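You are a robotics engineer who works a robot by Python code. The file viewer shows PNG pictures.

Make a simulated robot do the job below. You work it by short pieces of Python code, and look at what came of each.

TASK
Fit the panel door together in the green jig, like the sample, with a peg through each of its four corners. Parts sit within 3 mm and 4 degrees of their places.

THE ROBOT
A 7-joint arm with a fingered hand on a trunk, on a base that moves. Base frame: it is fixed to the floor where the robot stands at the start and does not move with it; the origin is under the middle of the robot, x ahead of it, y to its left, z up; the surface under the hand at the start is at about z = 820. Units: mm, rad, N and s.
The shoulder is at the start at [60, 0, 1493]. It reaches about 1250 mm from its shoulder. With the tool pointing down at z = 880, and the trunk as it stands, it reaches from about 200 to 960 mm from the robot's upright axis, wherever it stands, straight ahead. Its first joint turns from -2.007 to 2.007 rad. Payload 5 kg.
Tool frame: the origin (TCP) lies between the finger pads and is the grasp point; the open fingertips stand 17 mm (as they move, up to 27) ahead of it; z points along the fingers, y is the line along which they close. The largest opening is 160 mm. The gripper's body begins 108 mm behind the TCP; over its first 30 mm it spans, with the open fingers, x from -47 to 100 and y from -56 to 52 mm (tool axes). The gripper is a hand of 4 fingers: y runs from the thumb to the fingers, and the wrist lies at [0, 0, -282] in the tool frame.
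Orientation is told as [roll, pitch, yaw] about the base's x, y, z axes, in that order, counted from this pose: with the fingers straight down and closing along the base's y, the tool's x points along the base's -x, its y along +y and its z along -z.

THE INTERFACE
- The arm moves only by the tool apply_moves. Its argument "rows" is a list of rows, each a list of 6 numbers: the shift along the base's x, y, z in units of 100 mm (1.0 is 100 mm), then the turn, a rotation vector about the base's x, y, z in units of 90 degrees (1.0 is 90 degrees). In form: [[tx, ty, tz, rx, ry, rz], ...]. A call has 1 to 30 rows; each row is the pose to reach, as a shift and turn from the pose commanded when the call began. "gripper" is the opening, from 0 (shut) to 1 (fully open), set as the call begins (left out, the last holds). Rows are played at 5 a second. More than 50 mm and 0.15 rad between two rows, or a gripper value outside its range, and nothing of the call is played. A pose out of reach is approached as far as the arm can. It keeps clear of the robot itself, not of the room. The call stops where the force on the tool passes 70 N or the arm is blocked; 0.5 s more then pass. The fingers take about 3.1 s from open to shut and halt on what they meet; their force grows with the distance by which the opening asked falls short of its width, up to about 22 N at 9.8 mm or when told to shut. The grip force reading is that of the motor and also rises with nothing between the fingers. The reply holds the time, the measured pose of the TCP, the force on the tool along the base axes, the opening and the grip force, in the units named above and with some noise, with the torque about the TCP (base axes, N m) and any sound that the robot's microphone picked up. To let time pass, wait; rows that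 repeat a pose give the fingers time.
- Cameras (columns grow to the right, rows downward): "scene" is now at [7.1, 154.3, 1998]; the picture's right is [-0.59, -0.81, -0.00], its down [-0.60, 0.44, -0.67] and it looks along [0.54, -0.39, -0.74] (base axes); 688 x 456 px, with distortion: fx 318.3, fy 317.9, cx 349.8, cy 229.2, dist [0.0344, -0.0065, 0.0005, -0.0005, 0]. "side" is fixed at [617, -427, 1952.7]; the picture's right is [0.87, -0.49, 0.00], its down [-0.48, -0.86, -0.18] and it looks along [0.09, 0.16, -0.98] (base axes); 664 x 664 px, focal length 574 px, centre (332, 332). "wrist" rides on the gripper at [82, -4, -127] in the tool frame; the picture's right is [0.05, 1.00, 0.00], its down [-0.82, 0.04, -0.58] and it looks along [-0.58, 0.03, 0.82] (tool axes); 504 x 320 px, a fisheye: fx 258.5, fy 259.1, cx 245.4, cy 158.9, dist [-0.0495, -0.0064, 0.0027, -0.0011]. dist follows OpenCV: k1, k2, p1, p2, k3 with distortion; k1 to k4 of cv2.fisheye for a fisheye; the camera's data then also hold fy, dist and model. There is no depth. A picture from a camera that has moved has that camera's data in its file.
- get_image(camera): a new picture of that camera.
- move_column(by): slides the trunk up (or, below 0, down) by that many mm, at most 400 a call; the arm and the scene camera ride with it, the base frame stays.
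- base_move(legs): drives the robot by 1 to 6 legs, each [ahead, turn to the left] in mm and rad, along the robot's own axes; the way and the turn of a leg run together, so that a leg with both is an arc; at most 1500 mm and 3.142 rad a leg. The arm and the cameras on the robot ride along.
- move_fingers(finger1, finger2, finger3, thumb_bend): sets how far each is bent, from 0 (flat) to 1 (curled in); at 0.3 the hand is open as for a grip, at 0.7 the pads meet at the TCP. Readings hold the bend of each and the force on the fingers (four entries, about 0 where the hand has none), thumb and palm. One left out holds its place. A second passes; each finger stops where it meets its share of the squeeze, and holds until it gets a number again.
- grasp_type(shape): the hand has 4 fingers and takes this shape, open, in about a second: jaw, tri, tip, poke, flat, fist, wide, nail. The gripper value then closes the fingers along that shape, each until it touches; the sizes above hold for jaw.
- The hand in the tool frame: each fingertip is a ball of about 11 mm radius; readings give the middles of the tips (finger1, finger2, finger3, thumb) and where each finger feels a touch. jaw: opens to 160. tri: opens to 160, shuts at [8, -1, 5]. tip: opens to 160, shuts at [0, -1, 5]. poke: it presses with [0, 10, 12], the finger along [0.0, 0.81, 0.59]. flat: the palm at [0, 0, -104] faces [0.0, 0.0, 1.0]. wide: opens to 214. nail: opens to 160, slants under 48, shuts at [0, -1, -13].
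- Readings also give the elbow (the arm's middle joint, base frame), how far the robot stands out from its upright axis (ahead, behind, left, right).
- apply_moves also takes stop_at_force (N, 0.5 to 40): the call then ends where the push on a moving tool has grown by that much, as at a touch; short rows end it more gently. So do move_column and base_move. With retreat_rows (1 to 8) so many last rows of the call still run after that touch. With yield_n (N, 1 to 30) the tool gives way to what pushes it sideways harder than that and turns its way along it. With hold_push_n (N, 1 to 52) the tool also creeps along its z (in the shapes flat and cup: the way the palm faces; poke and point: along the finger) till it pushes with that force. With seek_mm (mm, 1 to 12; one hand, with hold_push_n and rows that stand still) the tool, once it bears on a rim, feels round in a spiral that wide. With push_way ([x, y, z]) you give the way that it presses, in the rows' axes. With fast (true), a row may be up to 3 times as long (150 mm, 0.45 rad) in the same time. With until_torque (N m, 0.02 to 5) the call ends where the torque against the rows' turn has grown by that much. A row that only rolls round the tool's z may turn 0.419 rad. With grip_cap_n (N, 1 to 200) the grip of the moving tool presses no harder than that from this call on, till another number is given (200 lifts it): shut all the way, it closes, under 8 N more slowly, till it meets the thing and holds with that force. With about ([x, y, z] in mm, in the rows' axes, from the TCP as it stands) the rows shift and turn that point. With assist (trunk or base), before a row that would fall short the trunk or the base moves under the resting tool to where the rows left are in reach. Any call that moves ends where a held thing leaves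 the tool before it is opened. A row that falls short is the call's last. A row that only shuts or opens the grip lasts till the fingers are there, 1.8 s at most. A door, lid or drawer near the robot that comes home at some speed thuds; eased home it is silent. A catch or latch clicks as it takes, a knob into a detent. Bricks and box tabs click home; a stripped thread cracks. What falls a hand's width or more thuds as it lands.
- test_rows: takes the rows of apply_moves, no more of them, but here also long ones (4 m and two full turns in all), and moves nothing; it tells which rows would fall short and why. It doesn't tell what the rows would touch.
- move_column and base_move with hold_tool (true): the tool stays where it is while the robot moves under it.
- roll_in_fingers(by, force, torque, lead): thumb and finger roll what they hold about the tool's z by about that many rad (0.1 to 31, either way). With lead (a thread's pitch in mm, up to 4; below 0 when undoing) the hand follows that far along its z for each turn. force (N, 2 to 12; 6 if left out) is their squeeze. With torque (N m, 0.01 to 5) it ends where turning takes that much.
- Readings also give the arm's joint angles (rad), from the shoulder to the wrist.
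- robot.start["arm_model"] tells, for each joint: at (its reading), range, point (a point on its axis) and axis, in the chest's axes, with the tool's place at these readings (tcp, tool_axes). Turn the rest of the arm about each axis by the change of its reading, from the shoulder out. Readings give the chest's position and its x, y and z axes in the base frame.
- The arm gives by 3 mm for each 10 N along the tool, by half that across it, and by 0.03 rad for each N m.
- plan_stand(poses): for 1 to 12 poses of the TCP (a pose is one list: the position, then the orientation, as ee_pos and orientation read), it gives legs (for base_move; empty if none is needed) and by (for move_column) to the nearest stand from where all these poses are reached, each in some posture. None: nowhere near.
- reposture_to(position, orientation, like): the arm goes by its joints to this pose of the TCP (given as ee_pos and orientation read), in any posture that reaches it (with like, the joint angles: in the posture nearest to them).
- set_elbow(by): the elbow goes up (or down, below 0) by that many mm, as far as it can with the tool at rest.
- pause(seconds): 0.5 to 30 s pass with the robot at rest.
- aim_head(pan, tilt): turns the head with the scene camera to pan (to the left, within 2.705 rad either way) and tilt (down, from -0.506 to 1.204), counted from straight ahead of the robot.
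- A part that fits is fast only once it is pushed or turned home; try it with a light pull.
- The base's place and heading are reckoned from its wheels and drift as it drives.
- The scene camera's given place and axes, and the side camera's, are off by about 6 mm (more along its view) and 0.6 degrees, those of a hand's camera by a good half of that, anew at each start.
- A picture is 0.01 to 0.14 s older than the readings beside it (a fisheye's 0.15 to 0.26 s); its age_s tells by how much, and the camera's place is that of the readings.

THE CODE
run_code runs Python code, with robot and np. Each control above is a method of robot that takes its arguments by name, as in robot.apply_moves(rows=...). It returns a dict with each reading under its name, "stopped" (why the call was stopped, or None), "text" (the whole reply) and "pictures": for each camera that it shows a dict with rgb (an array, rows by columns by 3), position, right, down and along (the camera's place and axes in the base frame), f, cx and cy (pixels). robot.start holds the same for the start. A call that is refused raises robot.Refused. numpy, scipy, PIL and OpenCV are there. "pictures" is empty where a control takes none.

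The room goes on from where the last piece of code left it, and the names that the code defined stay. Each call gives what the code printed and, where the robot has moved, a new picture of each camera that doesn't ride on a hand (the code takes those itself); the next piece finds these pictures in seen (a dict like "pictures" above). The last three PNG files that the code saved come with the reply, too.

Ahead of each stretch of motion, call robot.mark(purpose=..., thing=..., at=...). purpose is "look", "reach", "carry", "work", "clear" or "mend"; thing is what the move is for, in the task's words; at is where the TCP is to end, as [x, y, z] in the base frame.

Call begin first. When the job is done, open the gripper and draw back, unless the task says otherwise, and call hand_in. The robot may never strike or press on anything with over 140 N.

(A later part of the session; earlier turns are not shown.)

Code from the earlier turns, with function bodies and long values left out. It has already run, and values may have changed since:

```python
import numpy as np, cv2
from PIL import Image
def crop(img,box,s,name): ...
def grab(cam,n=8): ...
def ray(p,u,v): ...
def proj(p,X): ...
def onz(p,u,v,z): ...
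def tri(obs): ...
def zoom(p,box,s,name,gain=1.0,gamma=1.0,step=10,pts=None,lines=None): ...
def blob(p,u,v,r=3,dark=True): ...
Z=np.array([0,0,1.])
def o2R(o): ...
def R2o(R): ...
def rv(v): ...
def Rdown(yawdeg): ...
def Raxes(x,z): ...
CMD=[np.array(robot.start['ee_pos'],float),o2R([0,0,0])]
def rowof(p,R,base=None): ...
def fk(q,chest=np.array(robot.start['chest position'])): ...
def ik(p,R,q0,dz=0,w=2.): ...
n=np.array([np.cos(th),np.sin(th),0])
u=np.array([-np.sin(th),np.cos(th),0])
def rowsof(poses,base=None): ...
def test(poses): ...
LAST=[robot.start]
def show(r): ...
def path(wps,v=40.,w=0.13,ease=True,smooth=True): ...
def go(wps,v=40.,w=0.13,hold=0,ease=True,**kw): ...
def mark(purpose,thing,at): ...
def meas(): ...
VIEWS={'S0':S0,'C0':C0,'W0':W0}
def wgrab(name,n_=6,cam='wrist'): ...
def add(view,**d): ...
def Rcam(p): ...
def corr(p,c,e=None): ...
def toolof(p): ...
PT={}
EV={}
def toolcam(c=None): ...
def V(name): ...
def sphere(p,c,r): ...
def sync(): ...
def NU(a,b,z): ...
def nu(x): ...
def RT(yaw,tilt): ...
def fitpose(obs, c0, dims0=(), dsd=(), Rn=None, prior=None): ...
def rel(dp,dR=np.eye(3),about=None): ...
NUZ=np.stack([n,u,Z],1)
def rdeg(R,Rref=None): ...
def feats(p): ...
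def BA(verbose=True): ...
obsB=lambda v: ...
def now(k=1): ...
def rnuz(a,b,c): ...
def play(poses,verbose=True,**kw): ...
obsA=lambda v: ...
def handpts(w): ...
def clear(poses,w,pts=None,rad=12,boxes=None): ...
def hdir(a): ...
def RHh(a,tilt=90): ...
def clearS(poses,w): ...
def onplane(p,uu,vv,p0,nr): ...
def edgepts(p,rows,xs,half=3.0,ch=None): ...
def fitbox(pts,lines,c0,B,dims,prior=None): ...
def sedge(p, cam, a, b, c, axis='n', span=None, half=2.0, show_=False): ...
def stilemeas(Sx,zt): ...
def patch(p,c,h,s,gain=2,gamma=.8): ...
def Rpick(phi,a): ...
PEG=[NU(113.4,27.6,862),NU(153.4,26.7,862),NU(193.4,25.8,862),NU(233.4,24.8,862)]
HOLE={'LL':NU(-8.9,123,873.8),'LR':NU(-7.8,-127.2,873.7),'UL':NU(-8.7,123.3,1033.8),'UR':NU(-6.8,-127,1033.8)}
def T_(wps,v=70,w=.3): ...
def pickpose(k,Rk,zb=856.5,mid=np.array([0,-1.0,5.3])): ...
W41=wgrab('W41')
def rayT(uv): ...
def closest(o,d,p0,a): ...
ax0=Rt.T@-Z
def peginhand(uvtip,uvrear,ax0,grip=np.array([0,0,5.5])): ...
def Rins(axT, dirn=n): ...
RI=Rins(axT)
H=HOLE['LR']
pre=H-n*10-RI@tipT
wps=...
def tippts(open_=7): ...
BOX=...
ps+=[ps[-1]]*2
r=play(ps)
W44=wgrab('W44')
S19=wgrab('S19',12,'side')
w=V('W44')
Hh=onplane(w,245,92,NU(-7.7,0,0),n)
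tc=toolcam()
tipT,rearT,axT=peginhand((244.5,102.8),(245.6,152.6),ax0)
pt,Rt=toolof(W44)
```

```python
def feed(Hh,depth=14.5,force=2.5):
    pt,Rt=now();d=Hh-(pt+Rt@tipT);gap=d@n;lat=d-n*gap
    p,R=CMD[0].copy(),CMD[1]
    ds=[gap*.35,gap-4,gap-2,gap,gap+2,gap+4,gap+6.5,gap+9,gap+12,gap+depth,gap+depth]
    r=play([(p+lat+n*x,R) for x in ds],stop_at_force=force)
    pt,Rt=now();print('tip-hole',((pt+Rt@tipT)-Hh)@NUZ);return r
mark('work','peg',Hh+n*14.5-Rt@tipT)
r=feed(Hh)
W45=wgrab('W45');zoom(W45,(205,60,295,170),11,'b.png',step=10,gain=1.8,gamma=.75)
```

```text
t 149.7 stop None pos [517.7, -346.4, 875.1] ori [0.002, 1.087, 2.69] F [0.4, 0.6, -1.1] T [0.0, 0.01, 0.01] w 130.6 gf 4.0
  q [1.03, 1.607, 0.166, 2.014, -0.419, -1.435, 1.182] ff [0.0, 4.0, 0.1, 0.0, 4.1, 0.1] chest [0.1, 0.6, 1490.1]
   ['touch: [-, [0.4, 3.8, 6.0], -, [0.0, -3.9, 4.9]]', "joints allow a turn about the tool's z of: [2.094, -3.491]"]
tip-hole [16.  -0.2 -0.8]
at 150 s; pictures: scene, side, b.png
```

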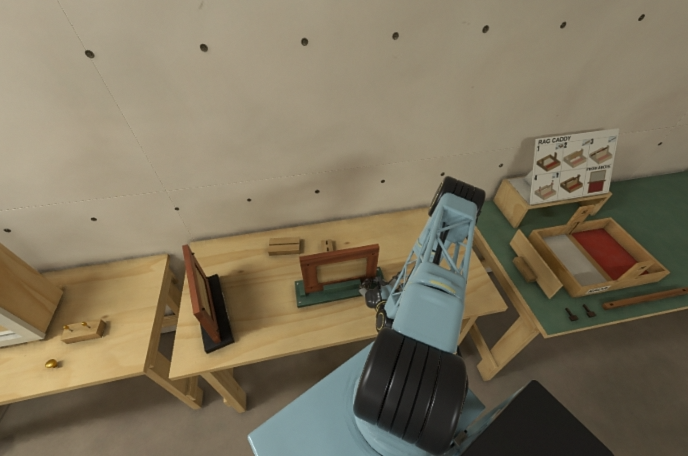

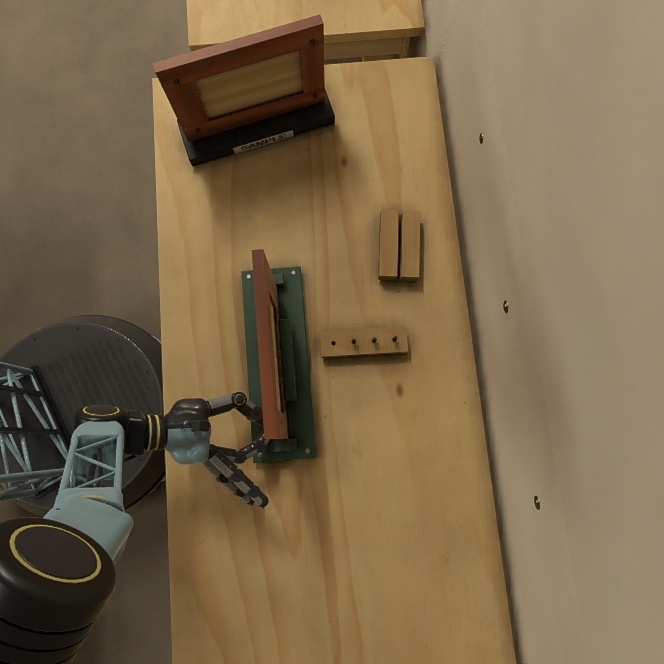

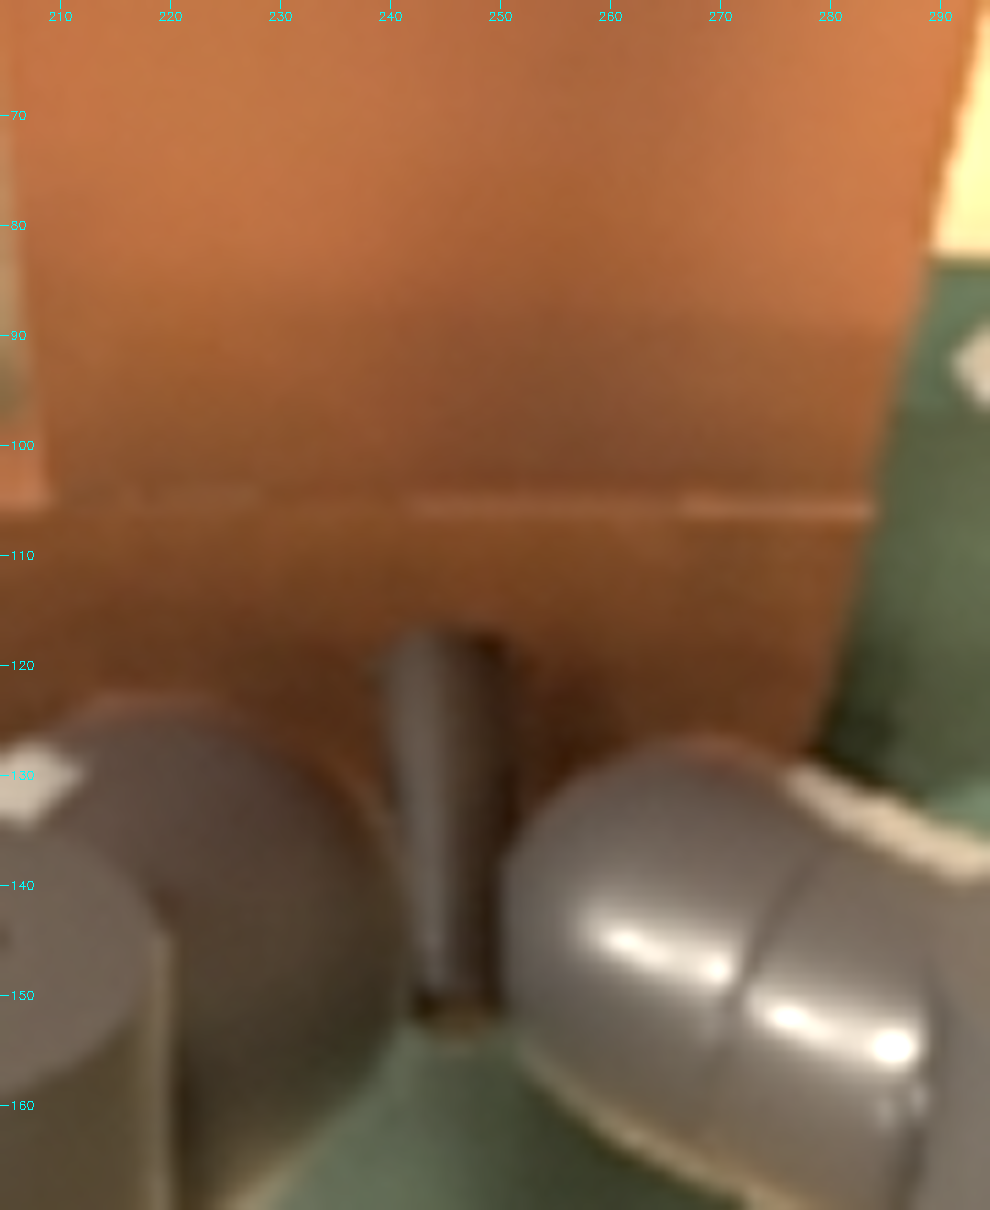

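```python
def pegsil(p,base,axv,Lp):
    a=np.cross(axv,Z);a/=np.linalg.norm(a);b=np.cross(axv,a);t=np.linspace(0,2*np.pi,40)
    P=np.vstack([base+axv*s+r_*(np.outer(np.cos(t),a)+np.outer(np.sin(t),b)) for s,r_ in [(0,3.9),(Lp-2.5,3.5),(Lp,2.1)]])
    uv=proj(p,P).astype(np.float32);h=cv2.convexHull(uv)[:,0];return np.vstack([h,h[:1]])
s0=V('S0');w3=V('W3');w2=V('W2');c0=V('C0')
A=tri([(s0,155,72),(c0,199.6,311.7)])[0];B=tri([(s0,323,23),(c0,187.5,244.5)])[0]
ax=(B-A);ax[2]=0;ax/=np.linalg.norm(ax);nr=np.cross(ax,Z)
def darkmask(p,c,h):
    x,y=int(round(c[0])),int(round(c[1]));a=cv2.resize(p['f32'][y-h:y+h+1,x-h:x+h+1],None,fx=8,fy=8,interpolation=cv2.INTER_CUBIC)
    m=a[...,0]-a[...,2];bg=np.median(m);lo=m.min();k=(m<(bg+lo)/2).astype(np.uint8)
    nlab,lab=cv2.connectedComponents(k);k=lab==lab[np.unravel_index(m.argmin(),m.shape)]
    yy,xx=np.nonzero(k);return np.c_[(xx+.5)/8-.5+x-h,(yy+.5)/8-.5+y-h]
for nm,v,c,(s_,dz) in [('tl','S0',(176.8,81.4),(27.7,-35)),('tr','S0',(312.1,41.8),(277.7,-35)),('bl','S0',(197.3,130.2),(27.7,-195)),('br','S0',(315,95),(277.7,-195)),('bl','W3',(466.3,44.7),(27.7,-195)),('br','W6',(451,150.6),(277.7,-195))]:
    p=V(v);base=A+ax*s_+Z*dz;d=np.diff(proj(p,[base,base+nr*8]),axis=0)[0];e=d/np.linalg.norm(d);f_=np.array([-e[1],e[0]])
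    M=darkmask(VIEWS[v],c,8 if v=='W3' else 5)
    print(nm,v,'seen len/wid %.1f %.1f'%(np.ptp(M@e),np.ptp(M@f_)),'model',[(Lp,round(float(np.ptp(pegsil(p,base,nr,Lp)@e)),1)) for Lp in (4,6,8,10)],'wid %.1f'%np.ptp(pegsil(p,base,nr,8)@f_))
```

```text
tl S0 seen len/wid 5.5 4.4 model [(4, 4.3), (6, 5.3), (8, 6.4), (10, 7.4)] wid 4.5
tr S0 seen len/wid 5.8 4.3 model [(4, 4.2), (6, 5.2), (8, 6.2), (10, 7.3)] wid 4.4
bl S0 seen len/wid 5.6 3.7 model [(4, 3.5), (6, 4.4), (8, 5.3), (10, 6.2)] wid 3.9
br S0 seen len/wid 5.0 3.5 model [(4, 3.4), (6, 4.3), (8, 5.2), (10, 6.1)] wid 3.8
bl W3 seen len/wid 10.1 7.7 model [(4, 7.8), (6, 9.2), (8, 10.6), (10, 12.0)] wid 7.4
br W6 seen len/wid 5.4 5.3 model [(4, 4.2), (6, 5.3), (8, 6.4), (10, 7.5)] wid 5.7
at 150 s; pictures: none, as the robot has not moved
```

```python
p,R=CMD[0].copy(),CMD[1]
mark('work','peg',p+n*3+u*12)
r=play([(p,R)]*3,gripper=0.09);print(r['fingertips'],r['bend'])
W46=wgrab('W46')
def fingerat(Hh,prot,R,tipc): return Hh-n*(prot+10.6)-u*5-Z*.3-R@np.array(tipc)
pt,Rt=now();e_=CMD[0]-pt
tf=np.array([0,r['fingertips'][1][1],5.9]);q=fingerat(Hh,24.5,Rt,tf)+e_;print((q-p)@NUZ)
d=q-p;dn=d@n
r=play([(p+n*dn*.35,R),(p+n*dn*.8,R),(p+n*dn+(d-n*dn)*.25,R),(p+n*dn+(d-n*dn)*.8,R),(q,R),(q,R)])
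W47=wgrab('W47');zoom(W46,(195,60,305,170),9,'a.png',step=10,gain=1.8,gamma=.75);zoom(W47,(195,60,305,170),9,'b.png',step=10,gain=1.8,gamma=.75)
S20=wgrab('S20',12,'side');zoom(S20,(225,395,295,455),14,'c.png',step=10,gain=1.7,gamma=.8)
print(r['fingertips'],r['bend'])
```

```text
t 151.3 stop None pos [517.7, -346.5, 875.1] ori [0.002, 1.087, 2.69] F [-0.1, -0.1, 0.1] T [0.01, 0.04, -0.03] w 14.1 gf 0.0
  q [1.03, 1.607, 0.166, 2.014, -0.419, -1.435, 1.182] ff [0.0, 0.0, 0.0, 0.0, 0.1, 0.0] chest [0.1, 0.6, 1490.1]
   ['mean force: [0.02, 0.01, 0.05]', "joints allow a turn about the tool's z of: [2.094, -3.491]"]
[[30.3, 124.7, -15.0], [0.1, 16.3, 6.1], [-29.8, 125.1, -14.8], [-0.1, -19.9, 4.5]] [0.01, 0.67, 0.01, 0.67]
[-18.6  11.7   0.7]
t 152.7 stop None pos [506.1, -327.4, 876.1] ori [0.002, 1.087, 2.69] F [0.2, 0.1, 1.3] T [0.02, -0.02, -0.03] w 14.1 gf 0.0
  q [1.021, 1.62, 0.159, 2.051, -0.415, -1.484, 1.168] ff [0.0, 0.0, 0.1, 0.0, 0.1, 0.0] chest [0.3, -0.8, 1488.2]
   ["joints allow a turn about the tool's z of: [2.094, -3.491]"]
[[30.3, 124.7, -15.0], [0.1, 16.3, 6.1], [-29.8, 125.1, -14.8], [-0.1, -19.9, 4.5]] [0.01, 0.67, 0.01, 0.67]
at 153 s; pictures: scene, side, a.png, b.png, c.png
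```

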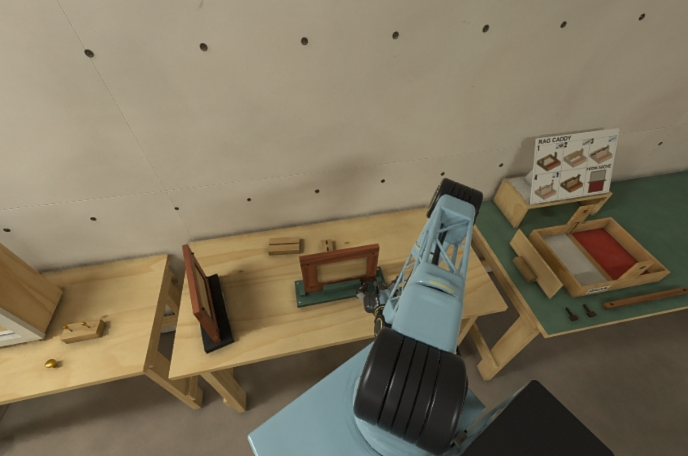

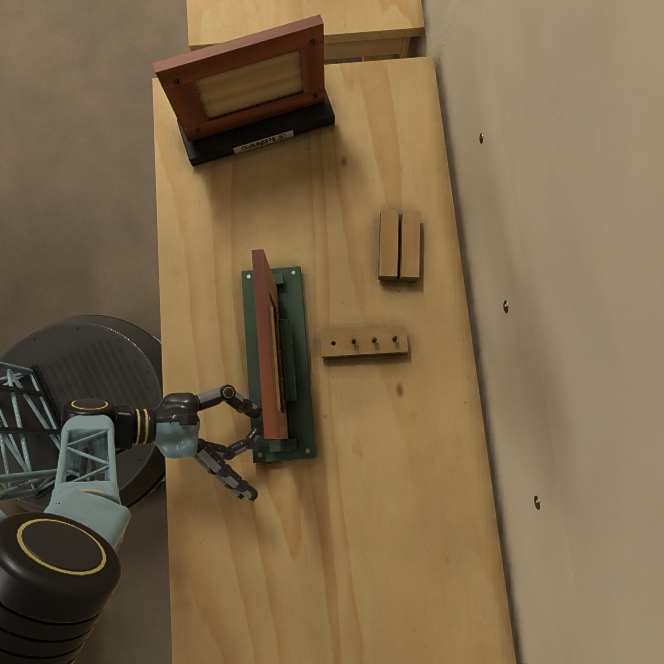

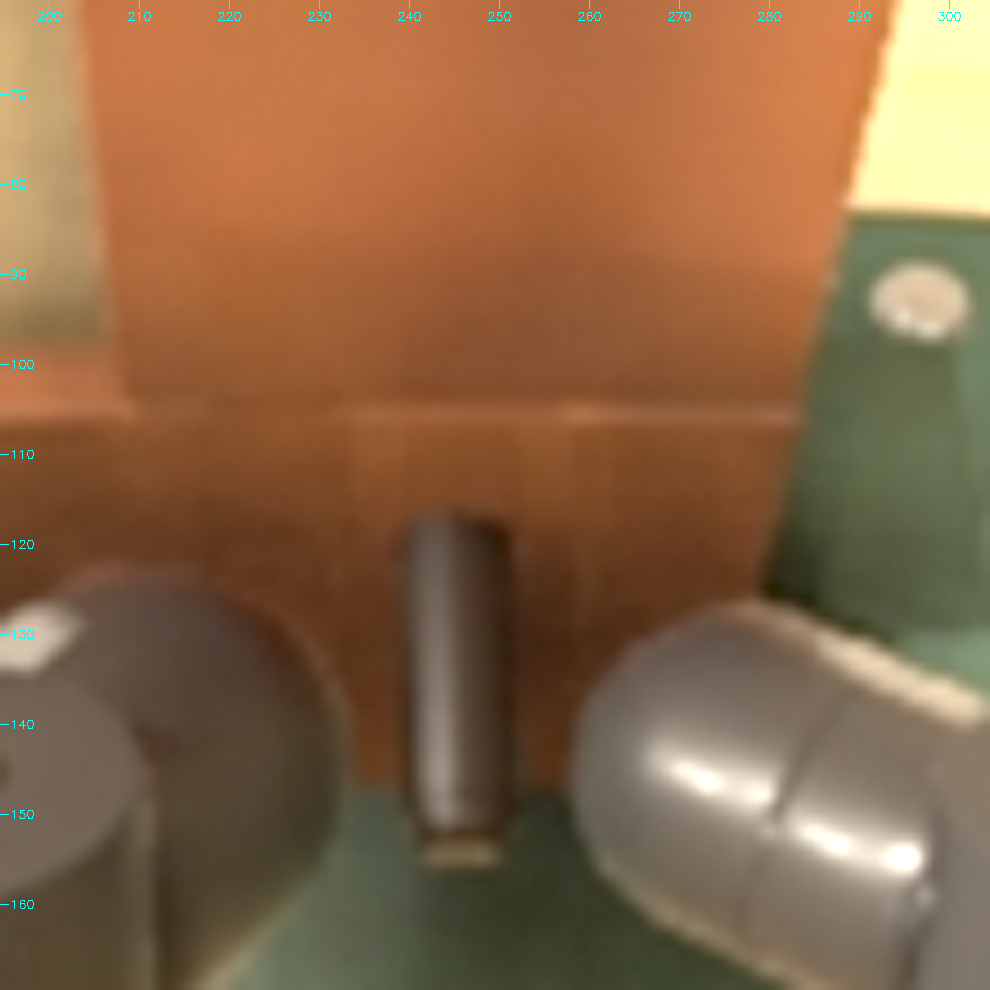

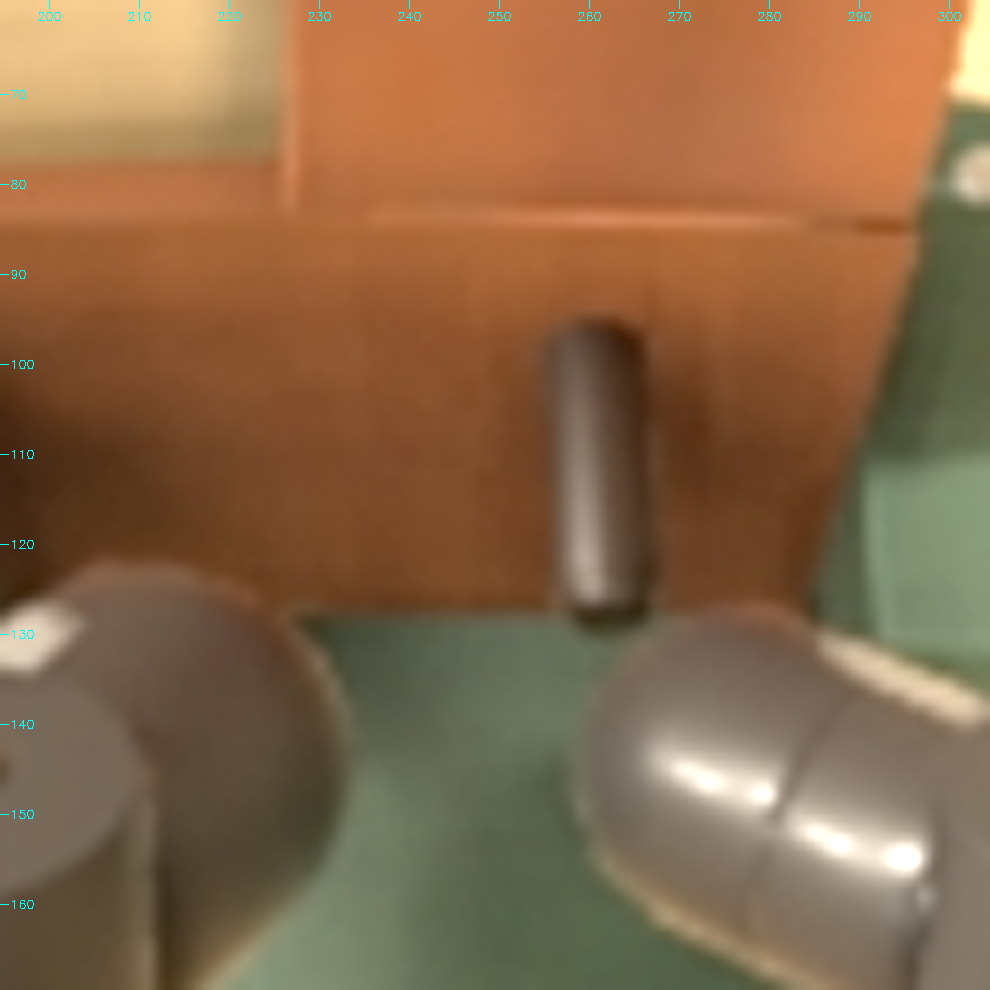

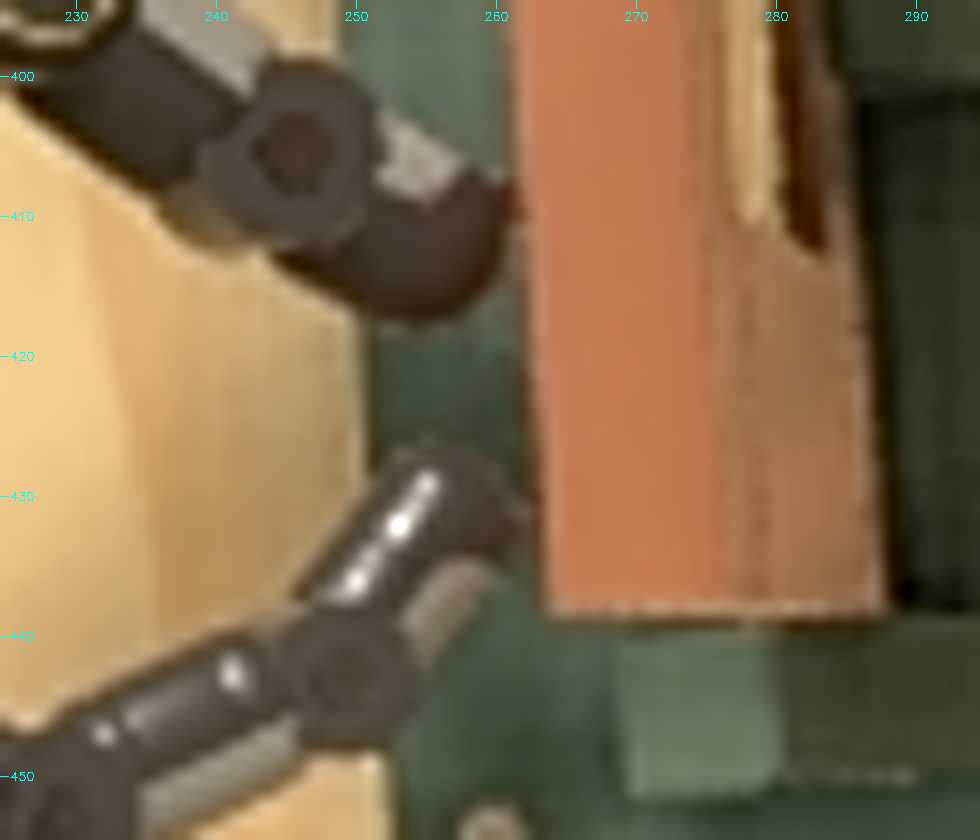

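```python
pt,Rt=now();print('finger',nu(pt+Rt@tf),'proj',proj(toolcam(),tf),'peg rear',nu(onz(V('W47'),262.2,127.8,872.8)))
e_=CMD[0]-pt;R=CMD[1]
def pushto(Hh,prot,du=0,force=5):
    pt,Rt=now();e_=CMD[0]-pt;R=CMD[1];q=fingerat(Hh,prot,Rt,tf)+e_+u*du;L=(q-CMD[0])@n
    r=play([(q-n*L*f,R) for f in (.9,.7,.48,.28,.12,0,0)],stop_at_force=force)
    pt,Rt=now();print('finger-hole',(pt+Rt@tf-Hh)@NUZ);return r
r=pushto(Hh,8.2,1.5)
W48=wgrab('W48');zoom(W48,(195,60,305,170),9,'a.png',step=10,gain=2,gamma=.7)
S21=wgrab('S21',12,'side');zoom(S21,(240,395,310,455),14,'c.png',step=10,gain=1.9,gamma=.8)
```

```text
finger [ -44.  -131.9  873.9] proj [[273.  146.1]] peg rear [ -30.4 -126.2  872.8]
t 154.3 stop stopped in row 6: the force on the tool changed by as much as was asked; the commanded pose now lies on the row's line, as far along as the tool got pos [515.4, -331.1, 874.4] ori [0.002, 1.087, 2.69] F [-1.8, -0.1, 1.3] T [-0.02, 0.02, -0.02] w 14.5 gf 0.1
  q [1.018, 1.616, 0.169, 2.035, -0.407, -1.466, 1.169] ff [0.0, 1.8, 0.1, 0.0, 0.1, 0.0] chest [0.0, -0.7, 1488.2]
   ['touch: [-, [2.0, 11.5, 13.1], -, -]', "joints allow a turn about the tool's z of: [2.094, -3.491]", "stopped in row 6: the force on the tool changed by as much as was asked; the commanded pose now lies on the row's line, as far along as the tool got"]
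finger-hole [-26.2  -4.3  -1.2]
at 154 s; pictures: scene, side, a.png, c.png
```

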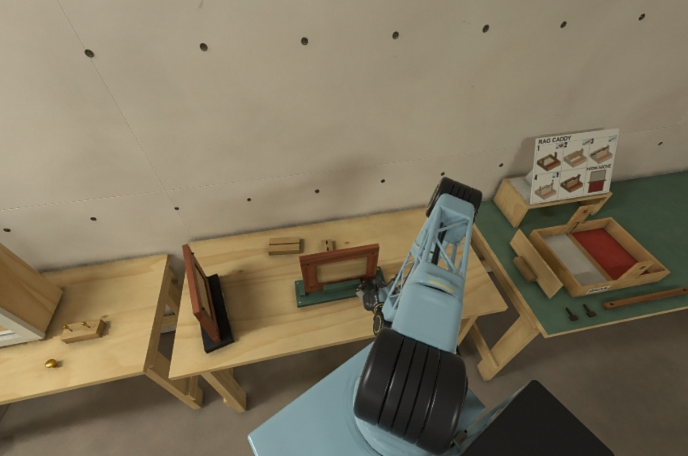

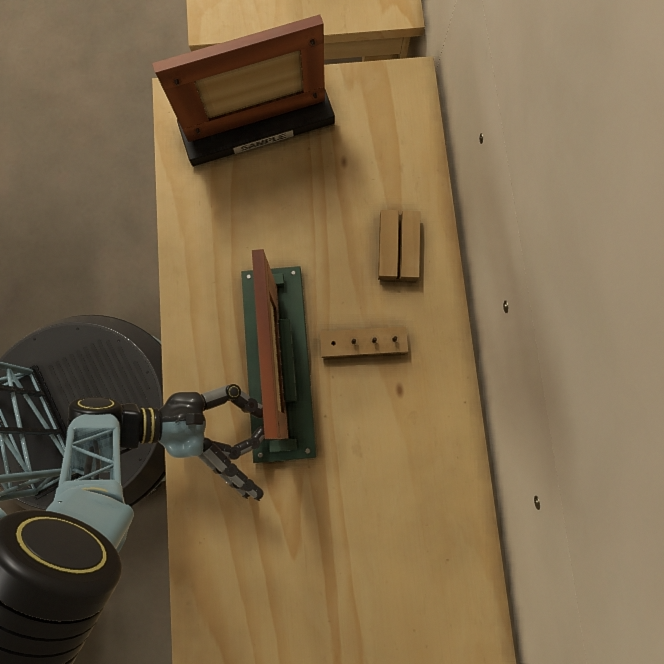

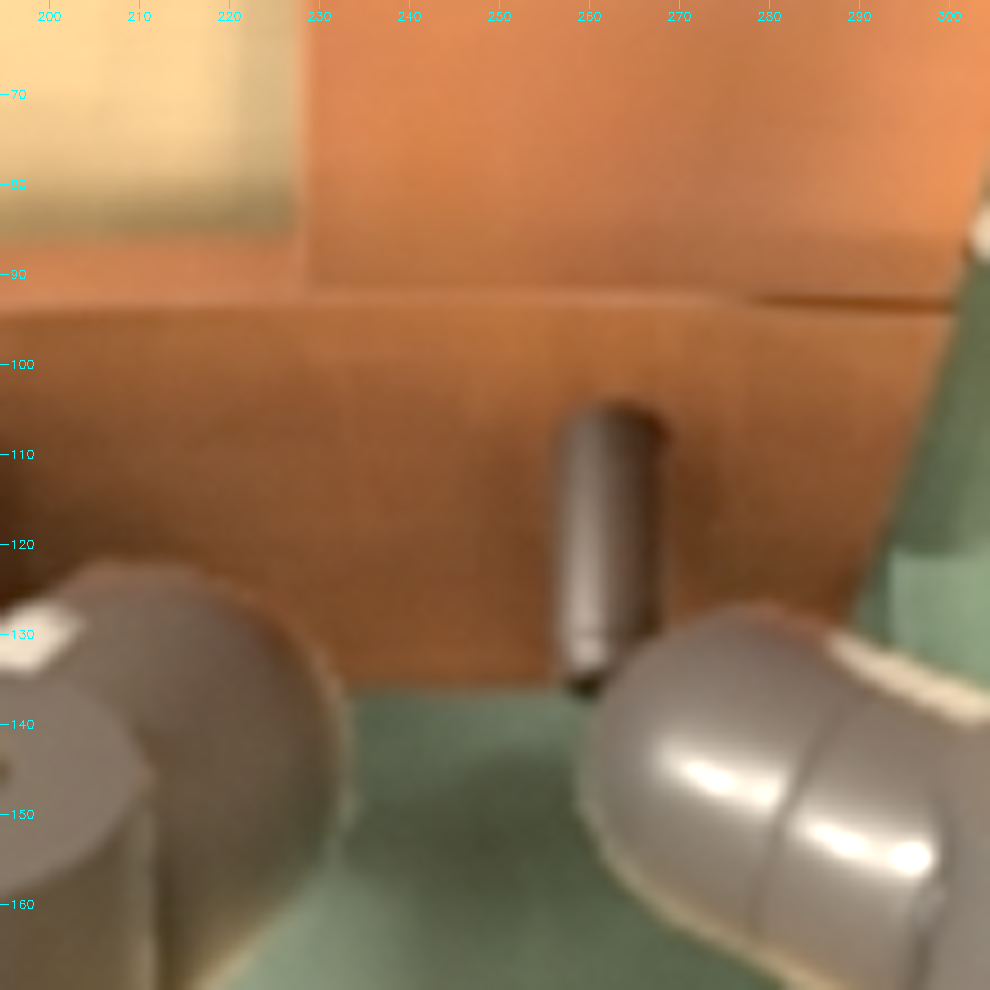

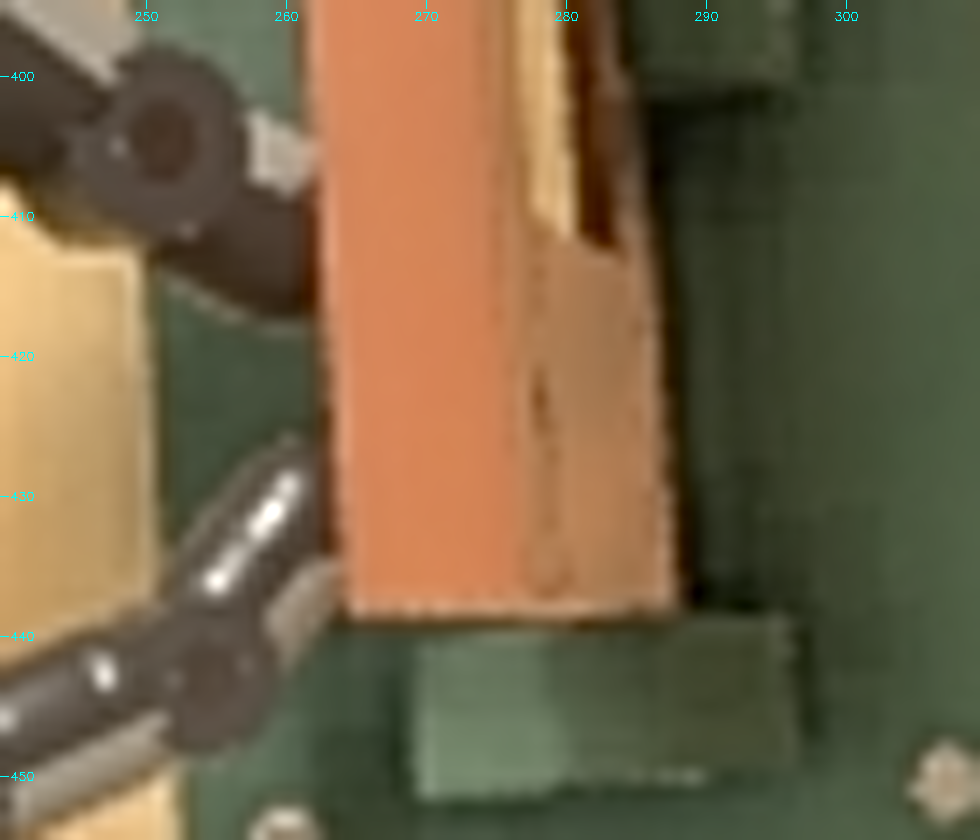

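```python
import inspect
print(CMD, now())
```

```text
[array([ 515. , -330.3,  874.9]), array([[ 0.4, -0.4,  0.8],
       [-0.2, -0.9, -0.4],
       [ 0.9,  0. , -0.5]])] (array([ 515. , -330.3,  874.9]), array([[ 0.4, -0.4,  0.8],
       [-0.2, -0.9, -0.4],
       [ 0.9,  0. , -0.5]]))
at 154 s; pictures: none, as the robot has not moved
```

```python
np.set_printoptions(precision=2,suppress=True)
p=wgrab('W49',8);s=wgrab('S22',6,'side');c=wgrab('C4',6,'scene')
print(LAST[0]['text'])
v=V('W49');print(proj(v,Hh),[proj(v,Hh-n*x) for x in (8,18)])
zoom(p,(150,60,350,260),5,'a.png',gamma=.7)
sv=V('S22');q=proj(sv,Hh);print(q)
x,y=[int(t) for t in np.ravel(q)]
zoom(s,(x-70,y-70,x+70,y+70),7,'b.png',gamma=.8)
Image.fromarray(cv2.resize(p['rgb'],None,fx=2,fy=2,interpolation=cv2.INTER_CUBIC)).save('c.png')
```

```text
time: 154.3
ee_pos: [515.4, -331.1, 874.4]
orientation: [0.002, 1.087, 2.69]
ft_force: [-1.8, -0.1, 1.3]
torque: [-0.02, 0.02, -0.02]
width: 14.5
grasp_force: 0.1
shape: tip
bend: [0.01, 0.66, 0.01, 0.67]
finger forces: [0.0, 1.8, 0.1, 0.0, 0.1, 0.0]
fingertips: [[30.3, 124.7, -15.0], [0.5, 17.6, 6.0], [-29.8, 125.1, -14.8], [-0.1, -19.9, 4.5]]
touch: [-, [2.0, 11.5, 13.1], -, -]
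joint angles: [1.018, 1.616, 0.169, 2.035, -0.407, -1.466, 1.169]
elbow: [326.0, -417.9, 1427.6]
joints allow a turn about the tool's z of: [2.094, -3.491]
trunk travel left (down, up): [-844.0, 146.0]
robot x, y, heading: [0.5, -5.0, -0.001]
stands out: [548.0, 310.0, 350.0, 516.0]
chest position: [0.0, -0.7, 1488.2]
chest axes: [[1.0, 0.0001, 0.0001], [-0.0001, 1.0, 0.0001], [-0.0001, -0.0001, 1.0]]
head pan, tilt: [-0.627, 0.838]
stopped in row 6: the force on the tool changed by as much as was asked; the commanded pose now lies on the row's line, as far along as the tool got
[[263.6  109.51]] [array([[264.33, 119.63]]), array([[265.27, 133.14]])]
[[274.81 426.67]]
at 154 s; pictures: a.png, b.png, c.png
```

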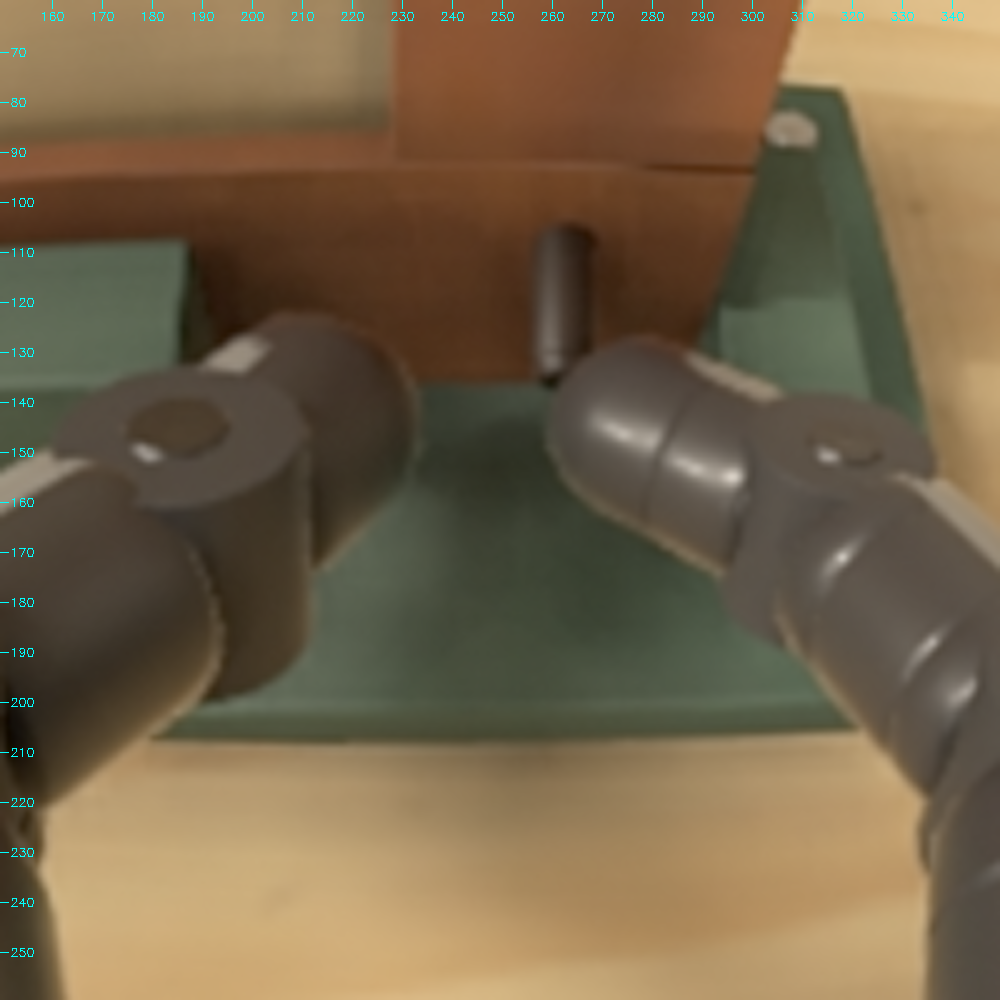

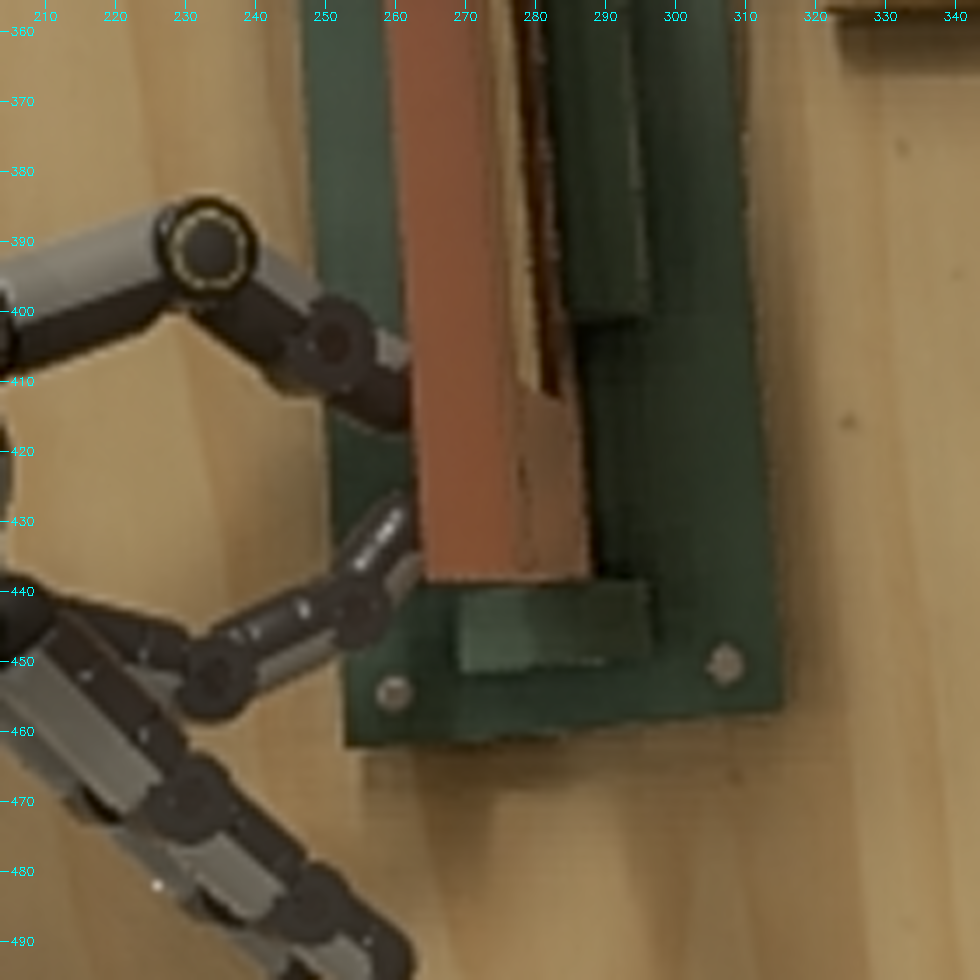

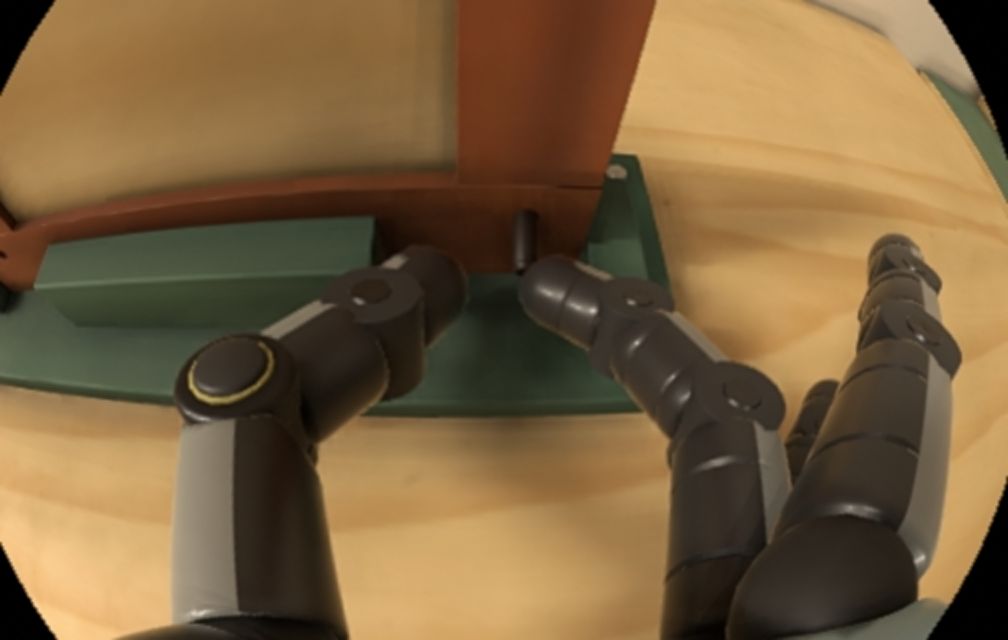

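```python
v=V('W49');pt,Rt=now()
tips=np.array(LAST[0]['fingertips']);
W=pt+tips@Rt.T
print('tips px',proj(v,W)); print('tips nuz',(W-Hh)@NUZ)
tc=pt+Rt@np.array([2,11.5,13.1]);print('touch',proj(v,tc),(tc-Hh)@NUZ)
print('peg end on z',(onz(v,260,134,Hh[2])-Hh)@NUZ,(onz(v,260,137,Hh[2])-Hh)@NUZ,(onz(v,262.6,109.5,Hh[2])-Hh)@NUZ)
print('ball vis centre',(onz(v,278,145.5,W[1][2])-Hh)@NUZ, 'r',np.linalg.norm(onz(v,278,145.5,W[1][2])-onz(v,259,145.5,W[1][2])))
print('thumb vis centre',(onz(v,211,144.5,W[3][2])-Hh)@NUZ, 'r',np.linalg.norm(onz(v,211,144.5,W[3][2])-onz(v,233.5,144.5,W[3][2])))
print(Rt.T@NUZ)
zoom(VIEWS['W49'],(235,90,315,170),12,'a.png',gain=1.3,gamma=.6,pts=np.vstack([proj(v,W[1]),proj(v,tc),proj(v,Hh)]))
```

```text
tips px [[445.67 132.8 ]
 [275.24 145.37]
 [412.79 202.7 ]
 [211.73 145.38]]
tips nuz [[ -34.42 -112.41   35.57]
 [ -25.96   -5.62   -0.83]
 [ -62.23 -111.95  -17.71]
 [ -26.24   31.91   -0.74]]
touch [[264.48 136.65]] [-18.76   0.22  -2.82]
peg end on z [-18.66   3.23   0.  ] [-20.78   3.33   0.  ] [-0.01  0.65  0.  ]
ball vis centre [-26.02  -7.29  -0.83] r 11.384256710528485
thumb vis centre [-25.65  32.37  -0.74] r 13.264302251915993
[[ 0.47 -0.01  0.88]
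 [-0.04 -1.    0.  ]
 [ 0.88 -0.03 -0.47]]
at 154 s; pictures: a.png
```

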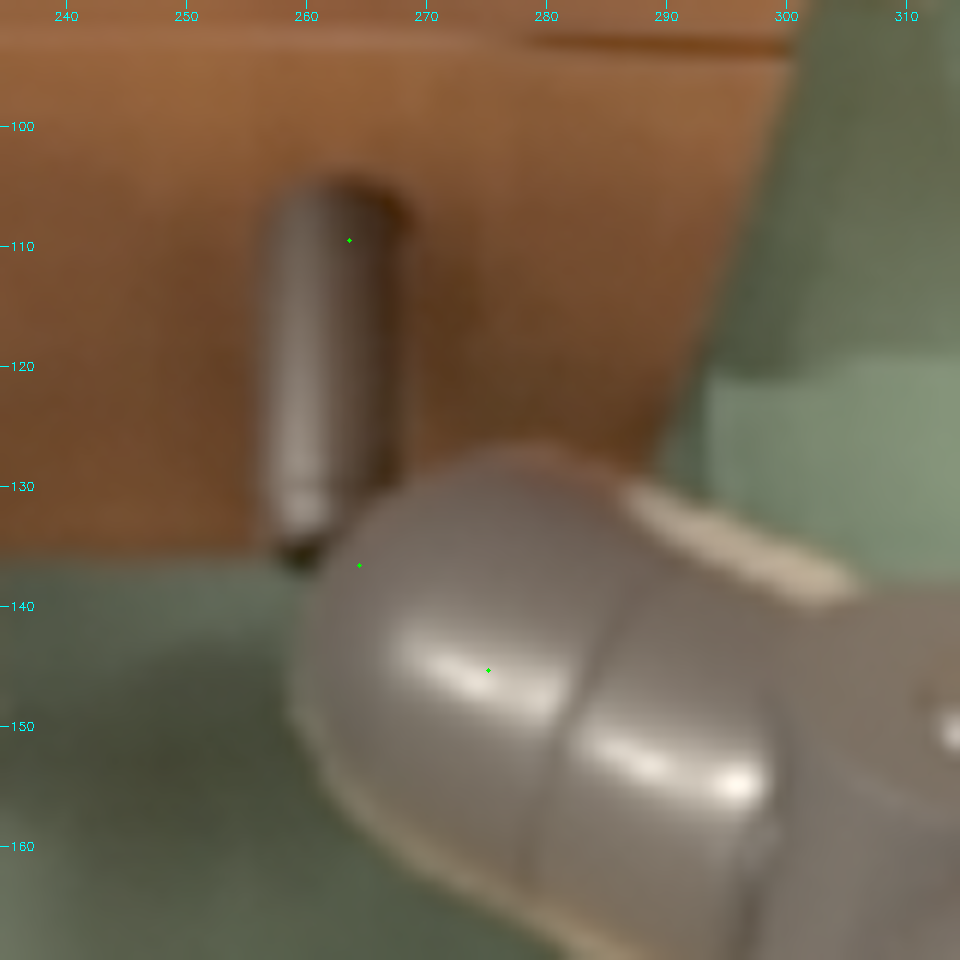

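```python
tth=np.array([-0.1,-19.9,4.5])
def ballpose(Hh,dn,du,dz,tipc):
    pt,Rt=now();e_=CMD[0]-pt
    return Hh+n*dn+u*du+Z*dz-Rt@tipc+e_
R=CMD[1].copy()
qf=ballpose(Hh,-20.5,1.2,-0.5,tth)
q0=ballpose(Hh,-38,1.8,-0.5,tth)
p0=CMD[0].copy()
print((q0-p0)@NUZ,(qf-p0)@NUZ)
ps=[(p0-n*4,R),(p0-n*10-u*2,R),(p0-n*13-u*12,R),(q0-n*1+u*6,R),(q0,R),(q0,R)]
test(ps+[(qf,R)])
clear(ps+[(qf,R)],14,tippts(14),13)
print(BOX)
```

```text
[-11.76 -30.11   0.24] [  5.74 -30.71   0.24]
every row is in reach
{'door': (6.6, 6), 'plate': (20.1, 0), 'table': (19.3, 0), 'sideblk': (7.1, 0), 'endL': (201.2, 0), 'endR': (1.7, 6), 'pegblk': (148.7, 0)}
{'door': ((-9, 12), (-150, 151), (838, 1069)), 'plate': ((-60, 62), (-190, 190), (820, 839)), 'table': ((-228, 392), (-700, 645), (700, 820)), 'sideblk': ((-31, 33), (-78, 78), (839, 868)), 'endL': ((-25, 27), (151, 171), (839, 858)), 'endR': ((-25, 27), (-171, -150), (839, 858)), 'pegblk': ((88, 260), (0, 53), (820, 842))}
at 154 s; pictures: scene, side
```

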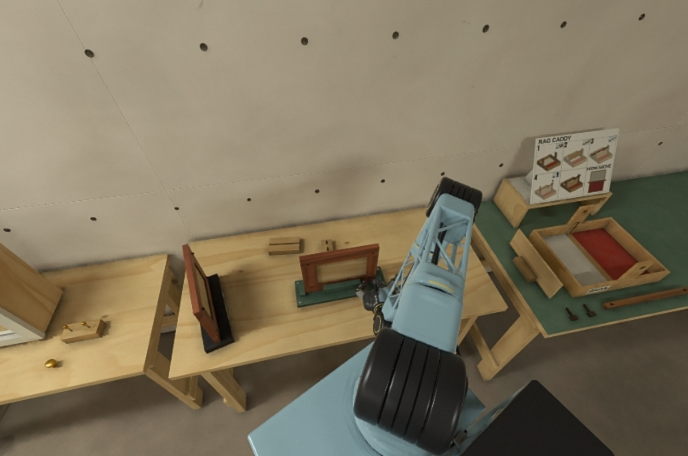

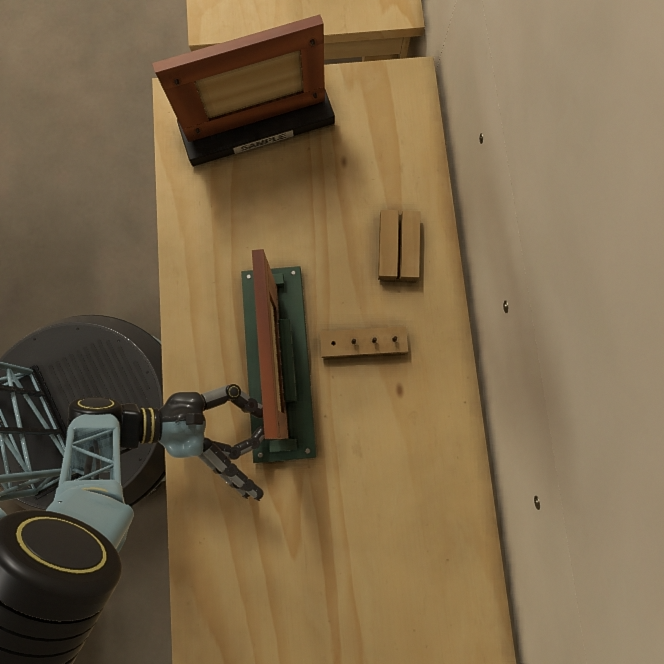

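```python
mark('mend','peg in the lower right corner',q0)
r=play(ps)
p=wgrab('W50',4);v=V('W50');pt,Rt=now();print('thumb-hole',(pt+Rt@tth-Hh)@NUZ)
zoom(p,(170,70,300,170),7,'a.png',gain=1.3,gamma=.6,pts=np.vstack([proj(v,pt+Rt@tth),proj(v,Hh),proj(v,Hh-n*20)]))
```

```text
t 155.8 stop None pos [491.2, -353.4, 876.6] ori [0.0, 1.087, 2.688] F [0.1, -1.2, 0.0] T [0.0, 0.0, 0.02] w 13.8 gf 0.1
  q [1.052, 1.604, 0.124, 2.037, -0.459, -1.461, 1.199] ff [0.1, 0.1, 0.0, 0.0, 0.0, 0.0] chest [0.1, -0.9, 1488.3]
   ["joints allow a turn about the tool's z of: [2.269, -3.316]"]
thumb-hole [-38.89   2.     0.18]
at 156 s; pictures: scene, side, a.png
```

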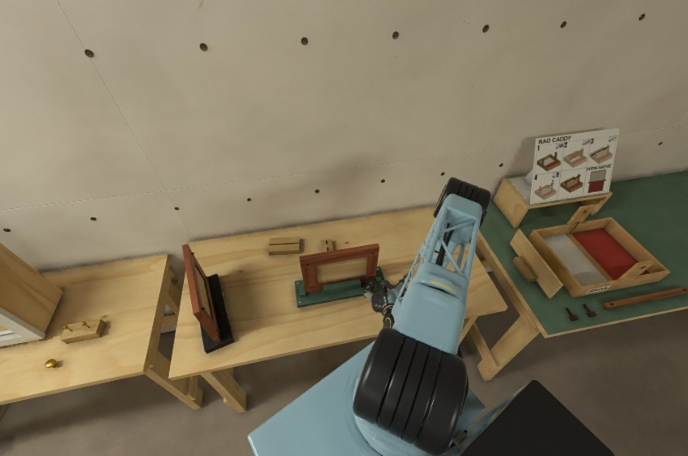

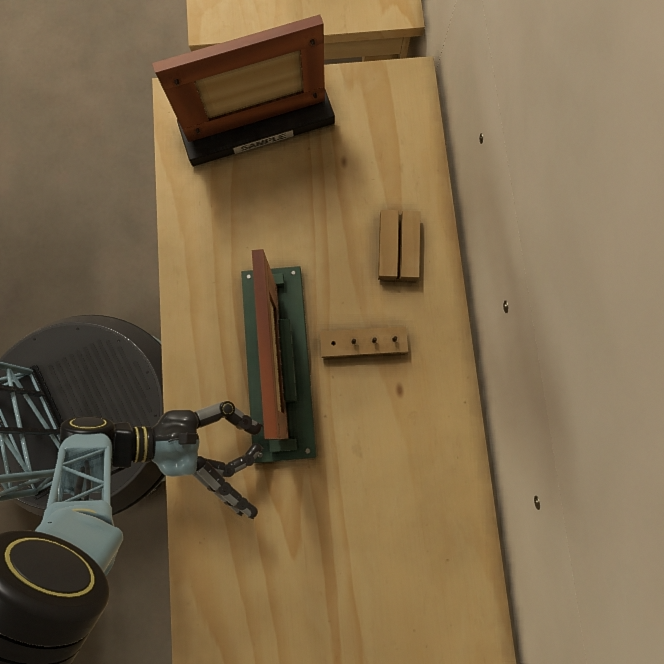

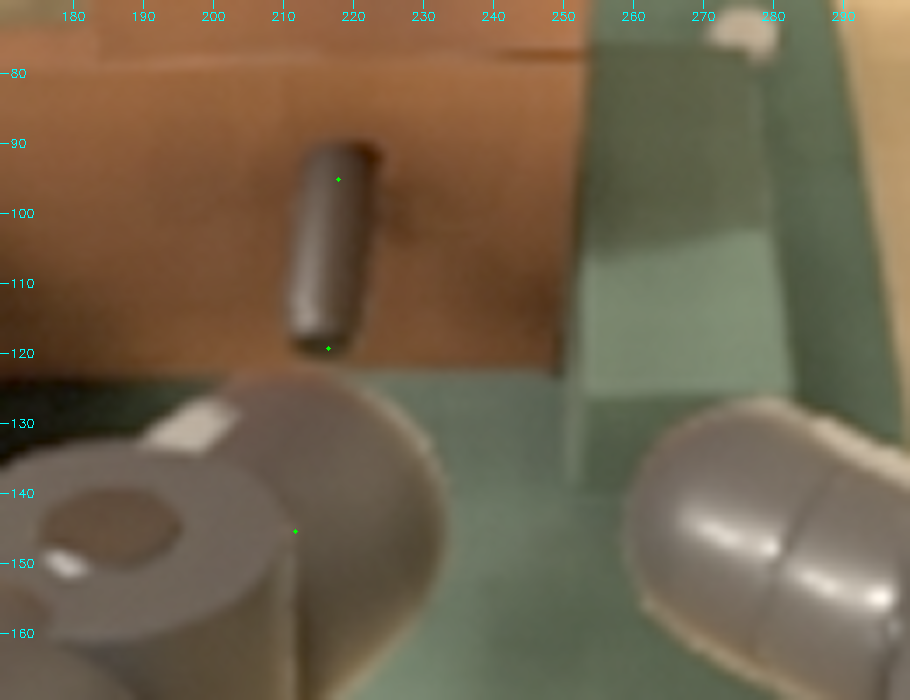

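```python
def ballpush(Hh,dn,du,dz,tipc,force=8,fr=(.8,.62,.46,.32,.2,.09,0,0)):
    q=ballpose(Hh,dn,du,dz,tipc);R=CMD[1];L=(q-CMD[0])@n
    r=play([(q-n*L*f,R) for f in fr],stop_at_force=force)
    pt,Rt=now();print('ball-hole',(pt+Rt@tipc-Hh)@NUZ);return r
mark('work','peg in the lower right corner',ballpose(Hh,-20.5,.6,-.3,tth))
r=ballpush(Hh,-20.5,.6,-.3,tth)
print(r['touch'])
p=wgrab('W51',4);v=V('W51');pt,Rt=now()
zoom(p,(170,80,300,180),7,'a.png',gain=1.3,gamma=.6,pts=np.vstack([proj(v,pt+Rt@tth),proj(v,Hh),proj(v,Hh-n*8)]))
s=wgrab('S23',6,'side');zoom(s,(235,385,315,465),10,'b.png',gamma=.7,gain=1.3)
```

```text
t 157.6 stop None pos [507.3, -362.7, 874.5] ori [0.002, 1.087, 2.69] F [0.3, 0.0, 0.0] T [-0.03, 0.0, 0.02] w 13.9 gf 0.1
  q [1.044, 1.597, 0.138, 2.007, -0.445, -1.426, 1.206] ff [0.0, 0.1, 0.0, 0.0, 0.1, 0.0] chest [0.2, -0.8, 1488.2]
   ["joints allow a turn about the tool's z of: [2.269, -3.491]"]
ball-hole [-20.52  -0.26  -2.42]
Traceback (most recent call last):
  File "code86", line 7, in <module>
    print(r['touch'])
          ~^^^^^^^^^
KeyError: 'touch'
at 158 s; pictures: scene, side
```

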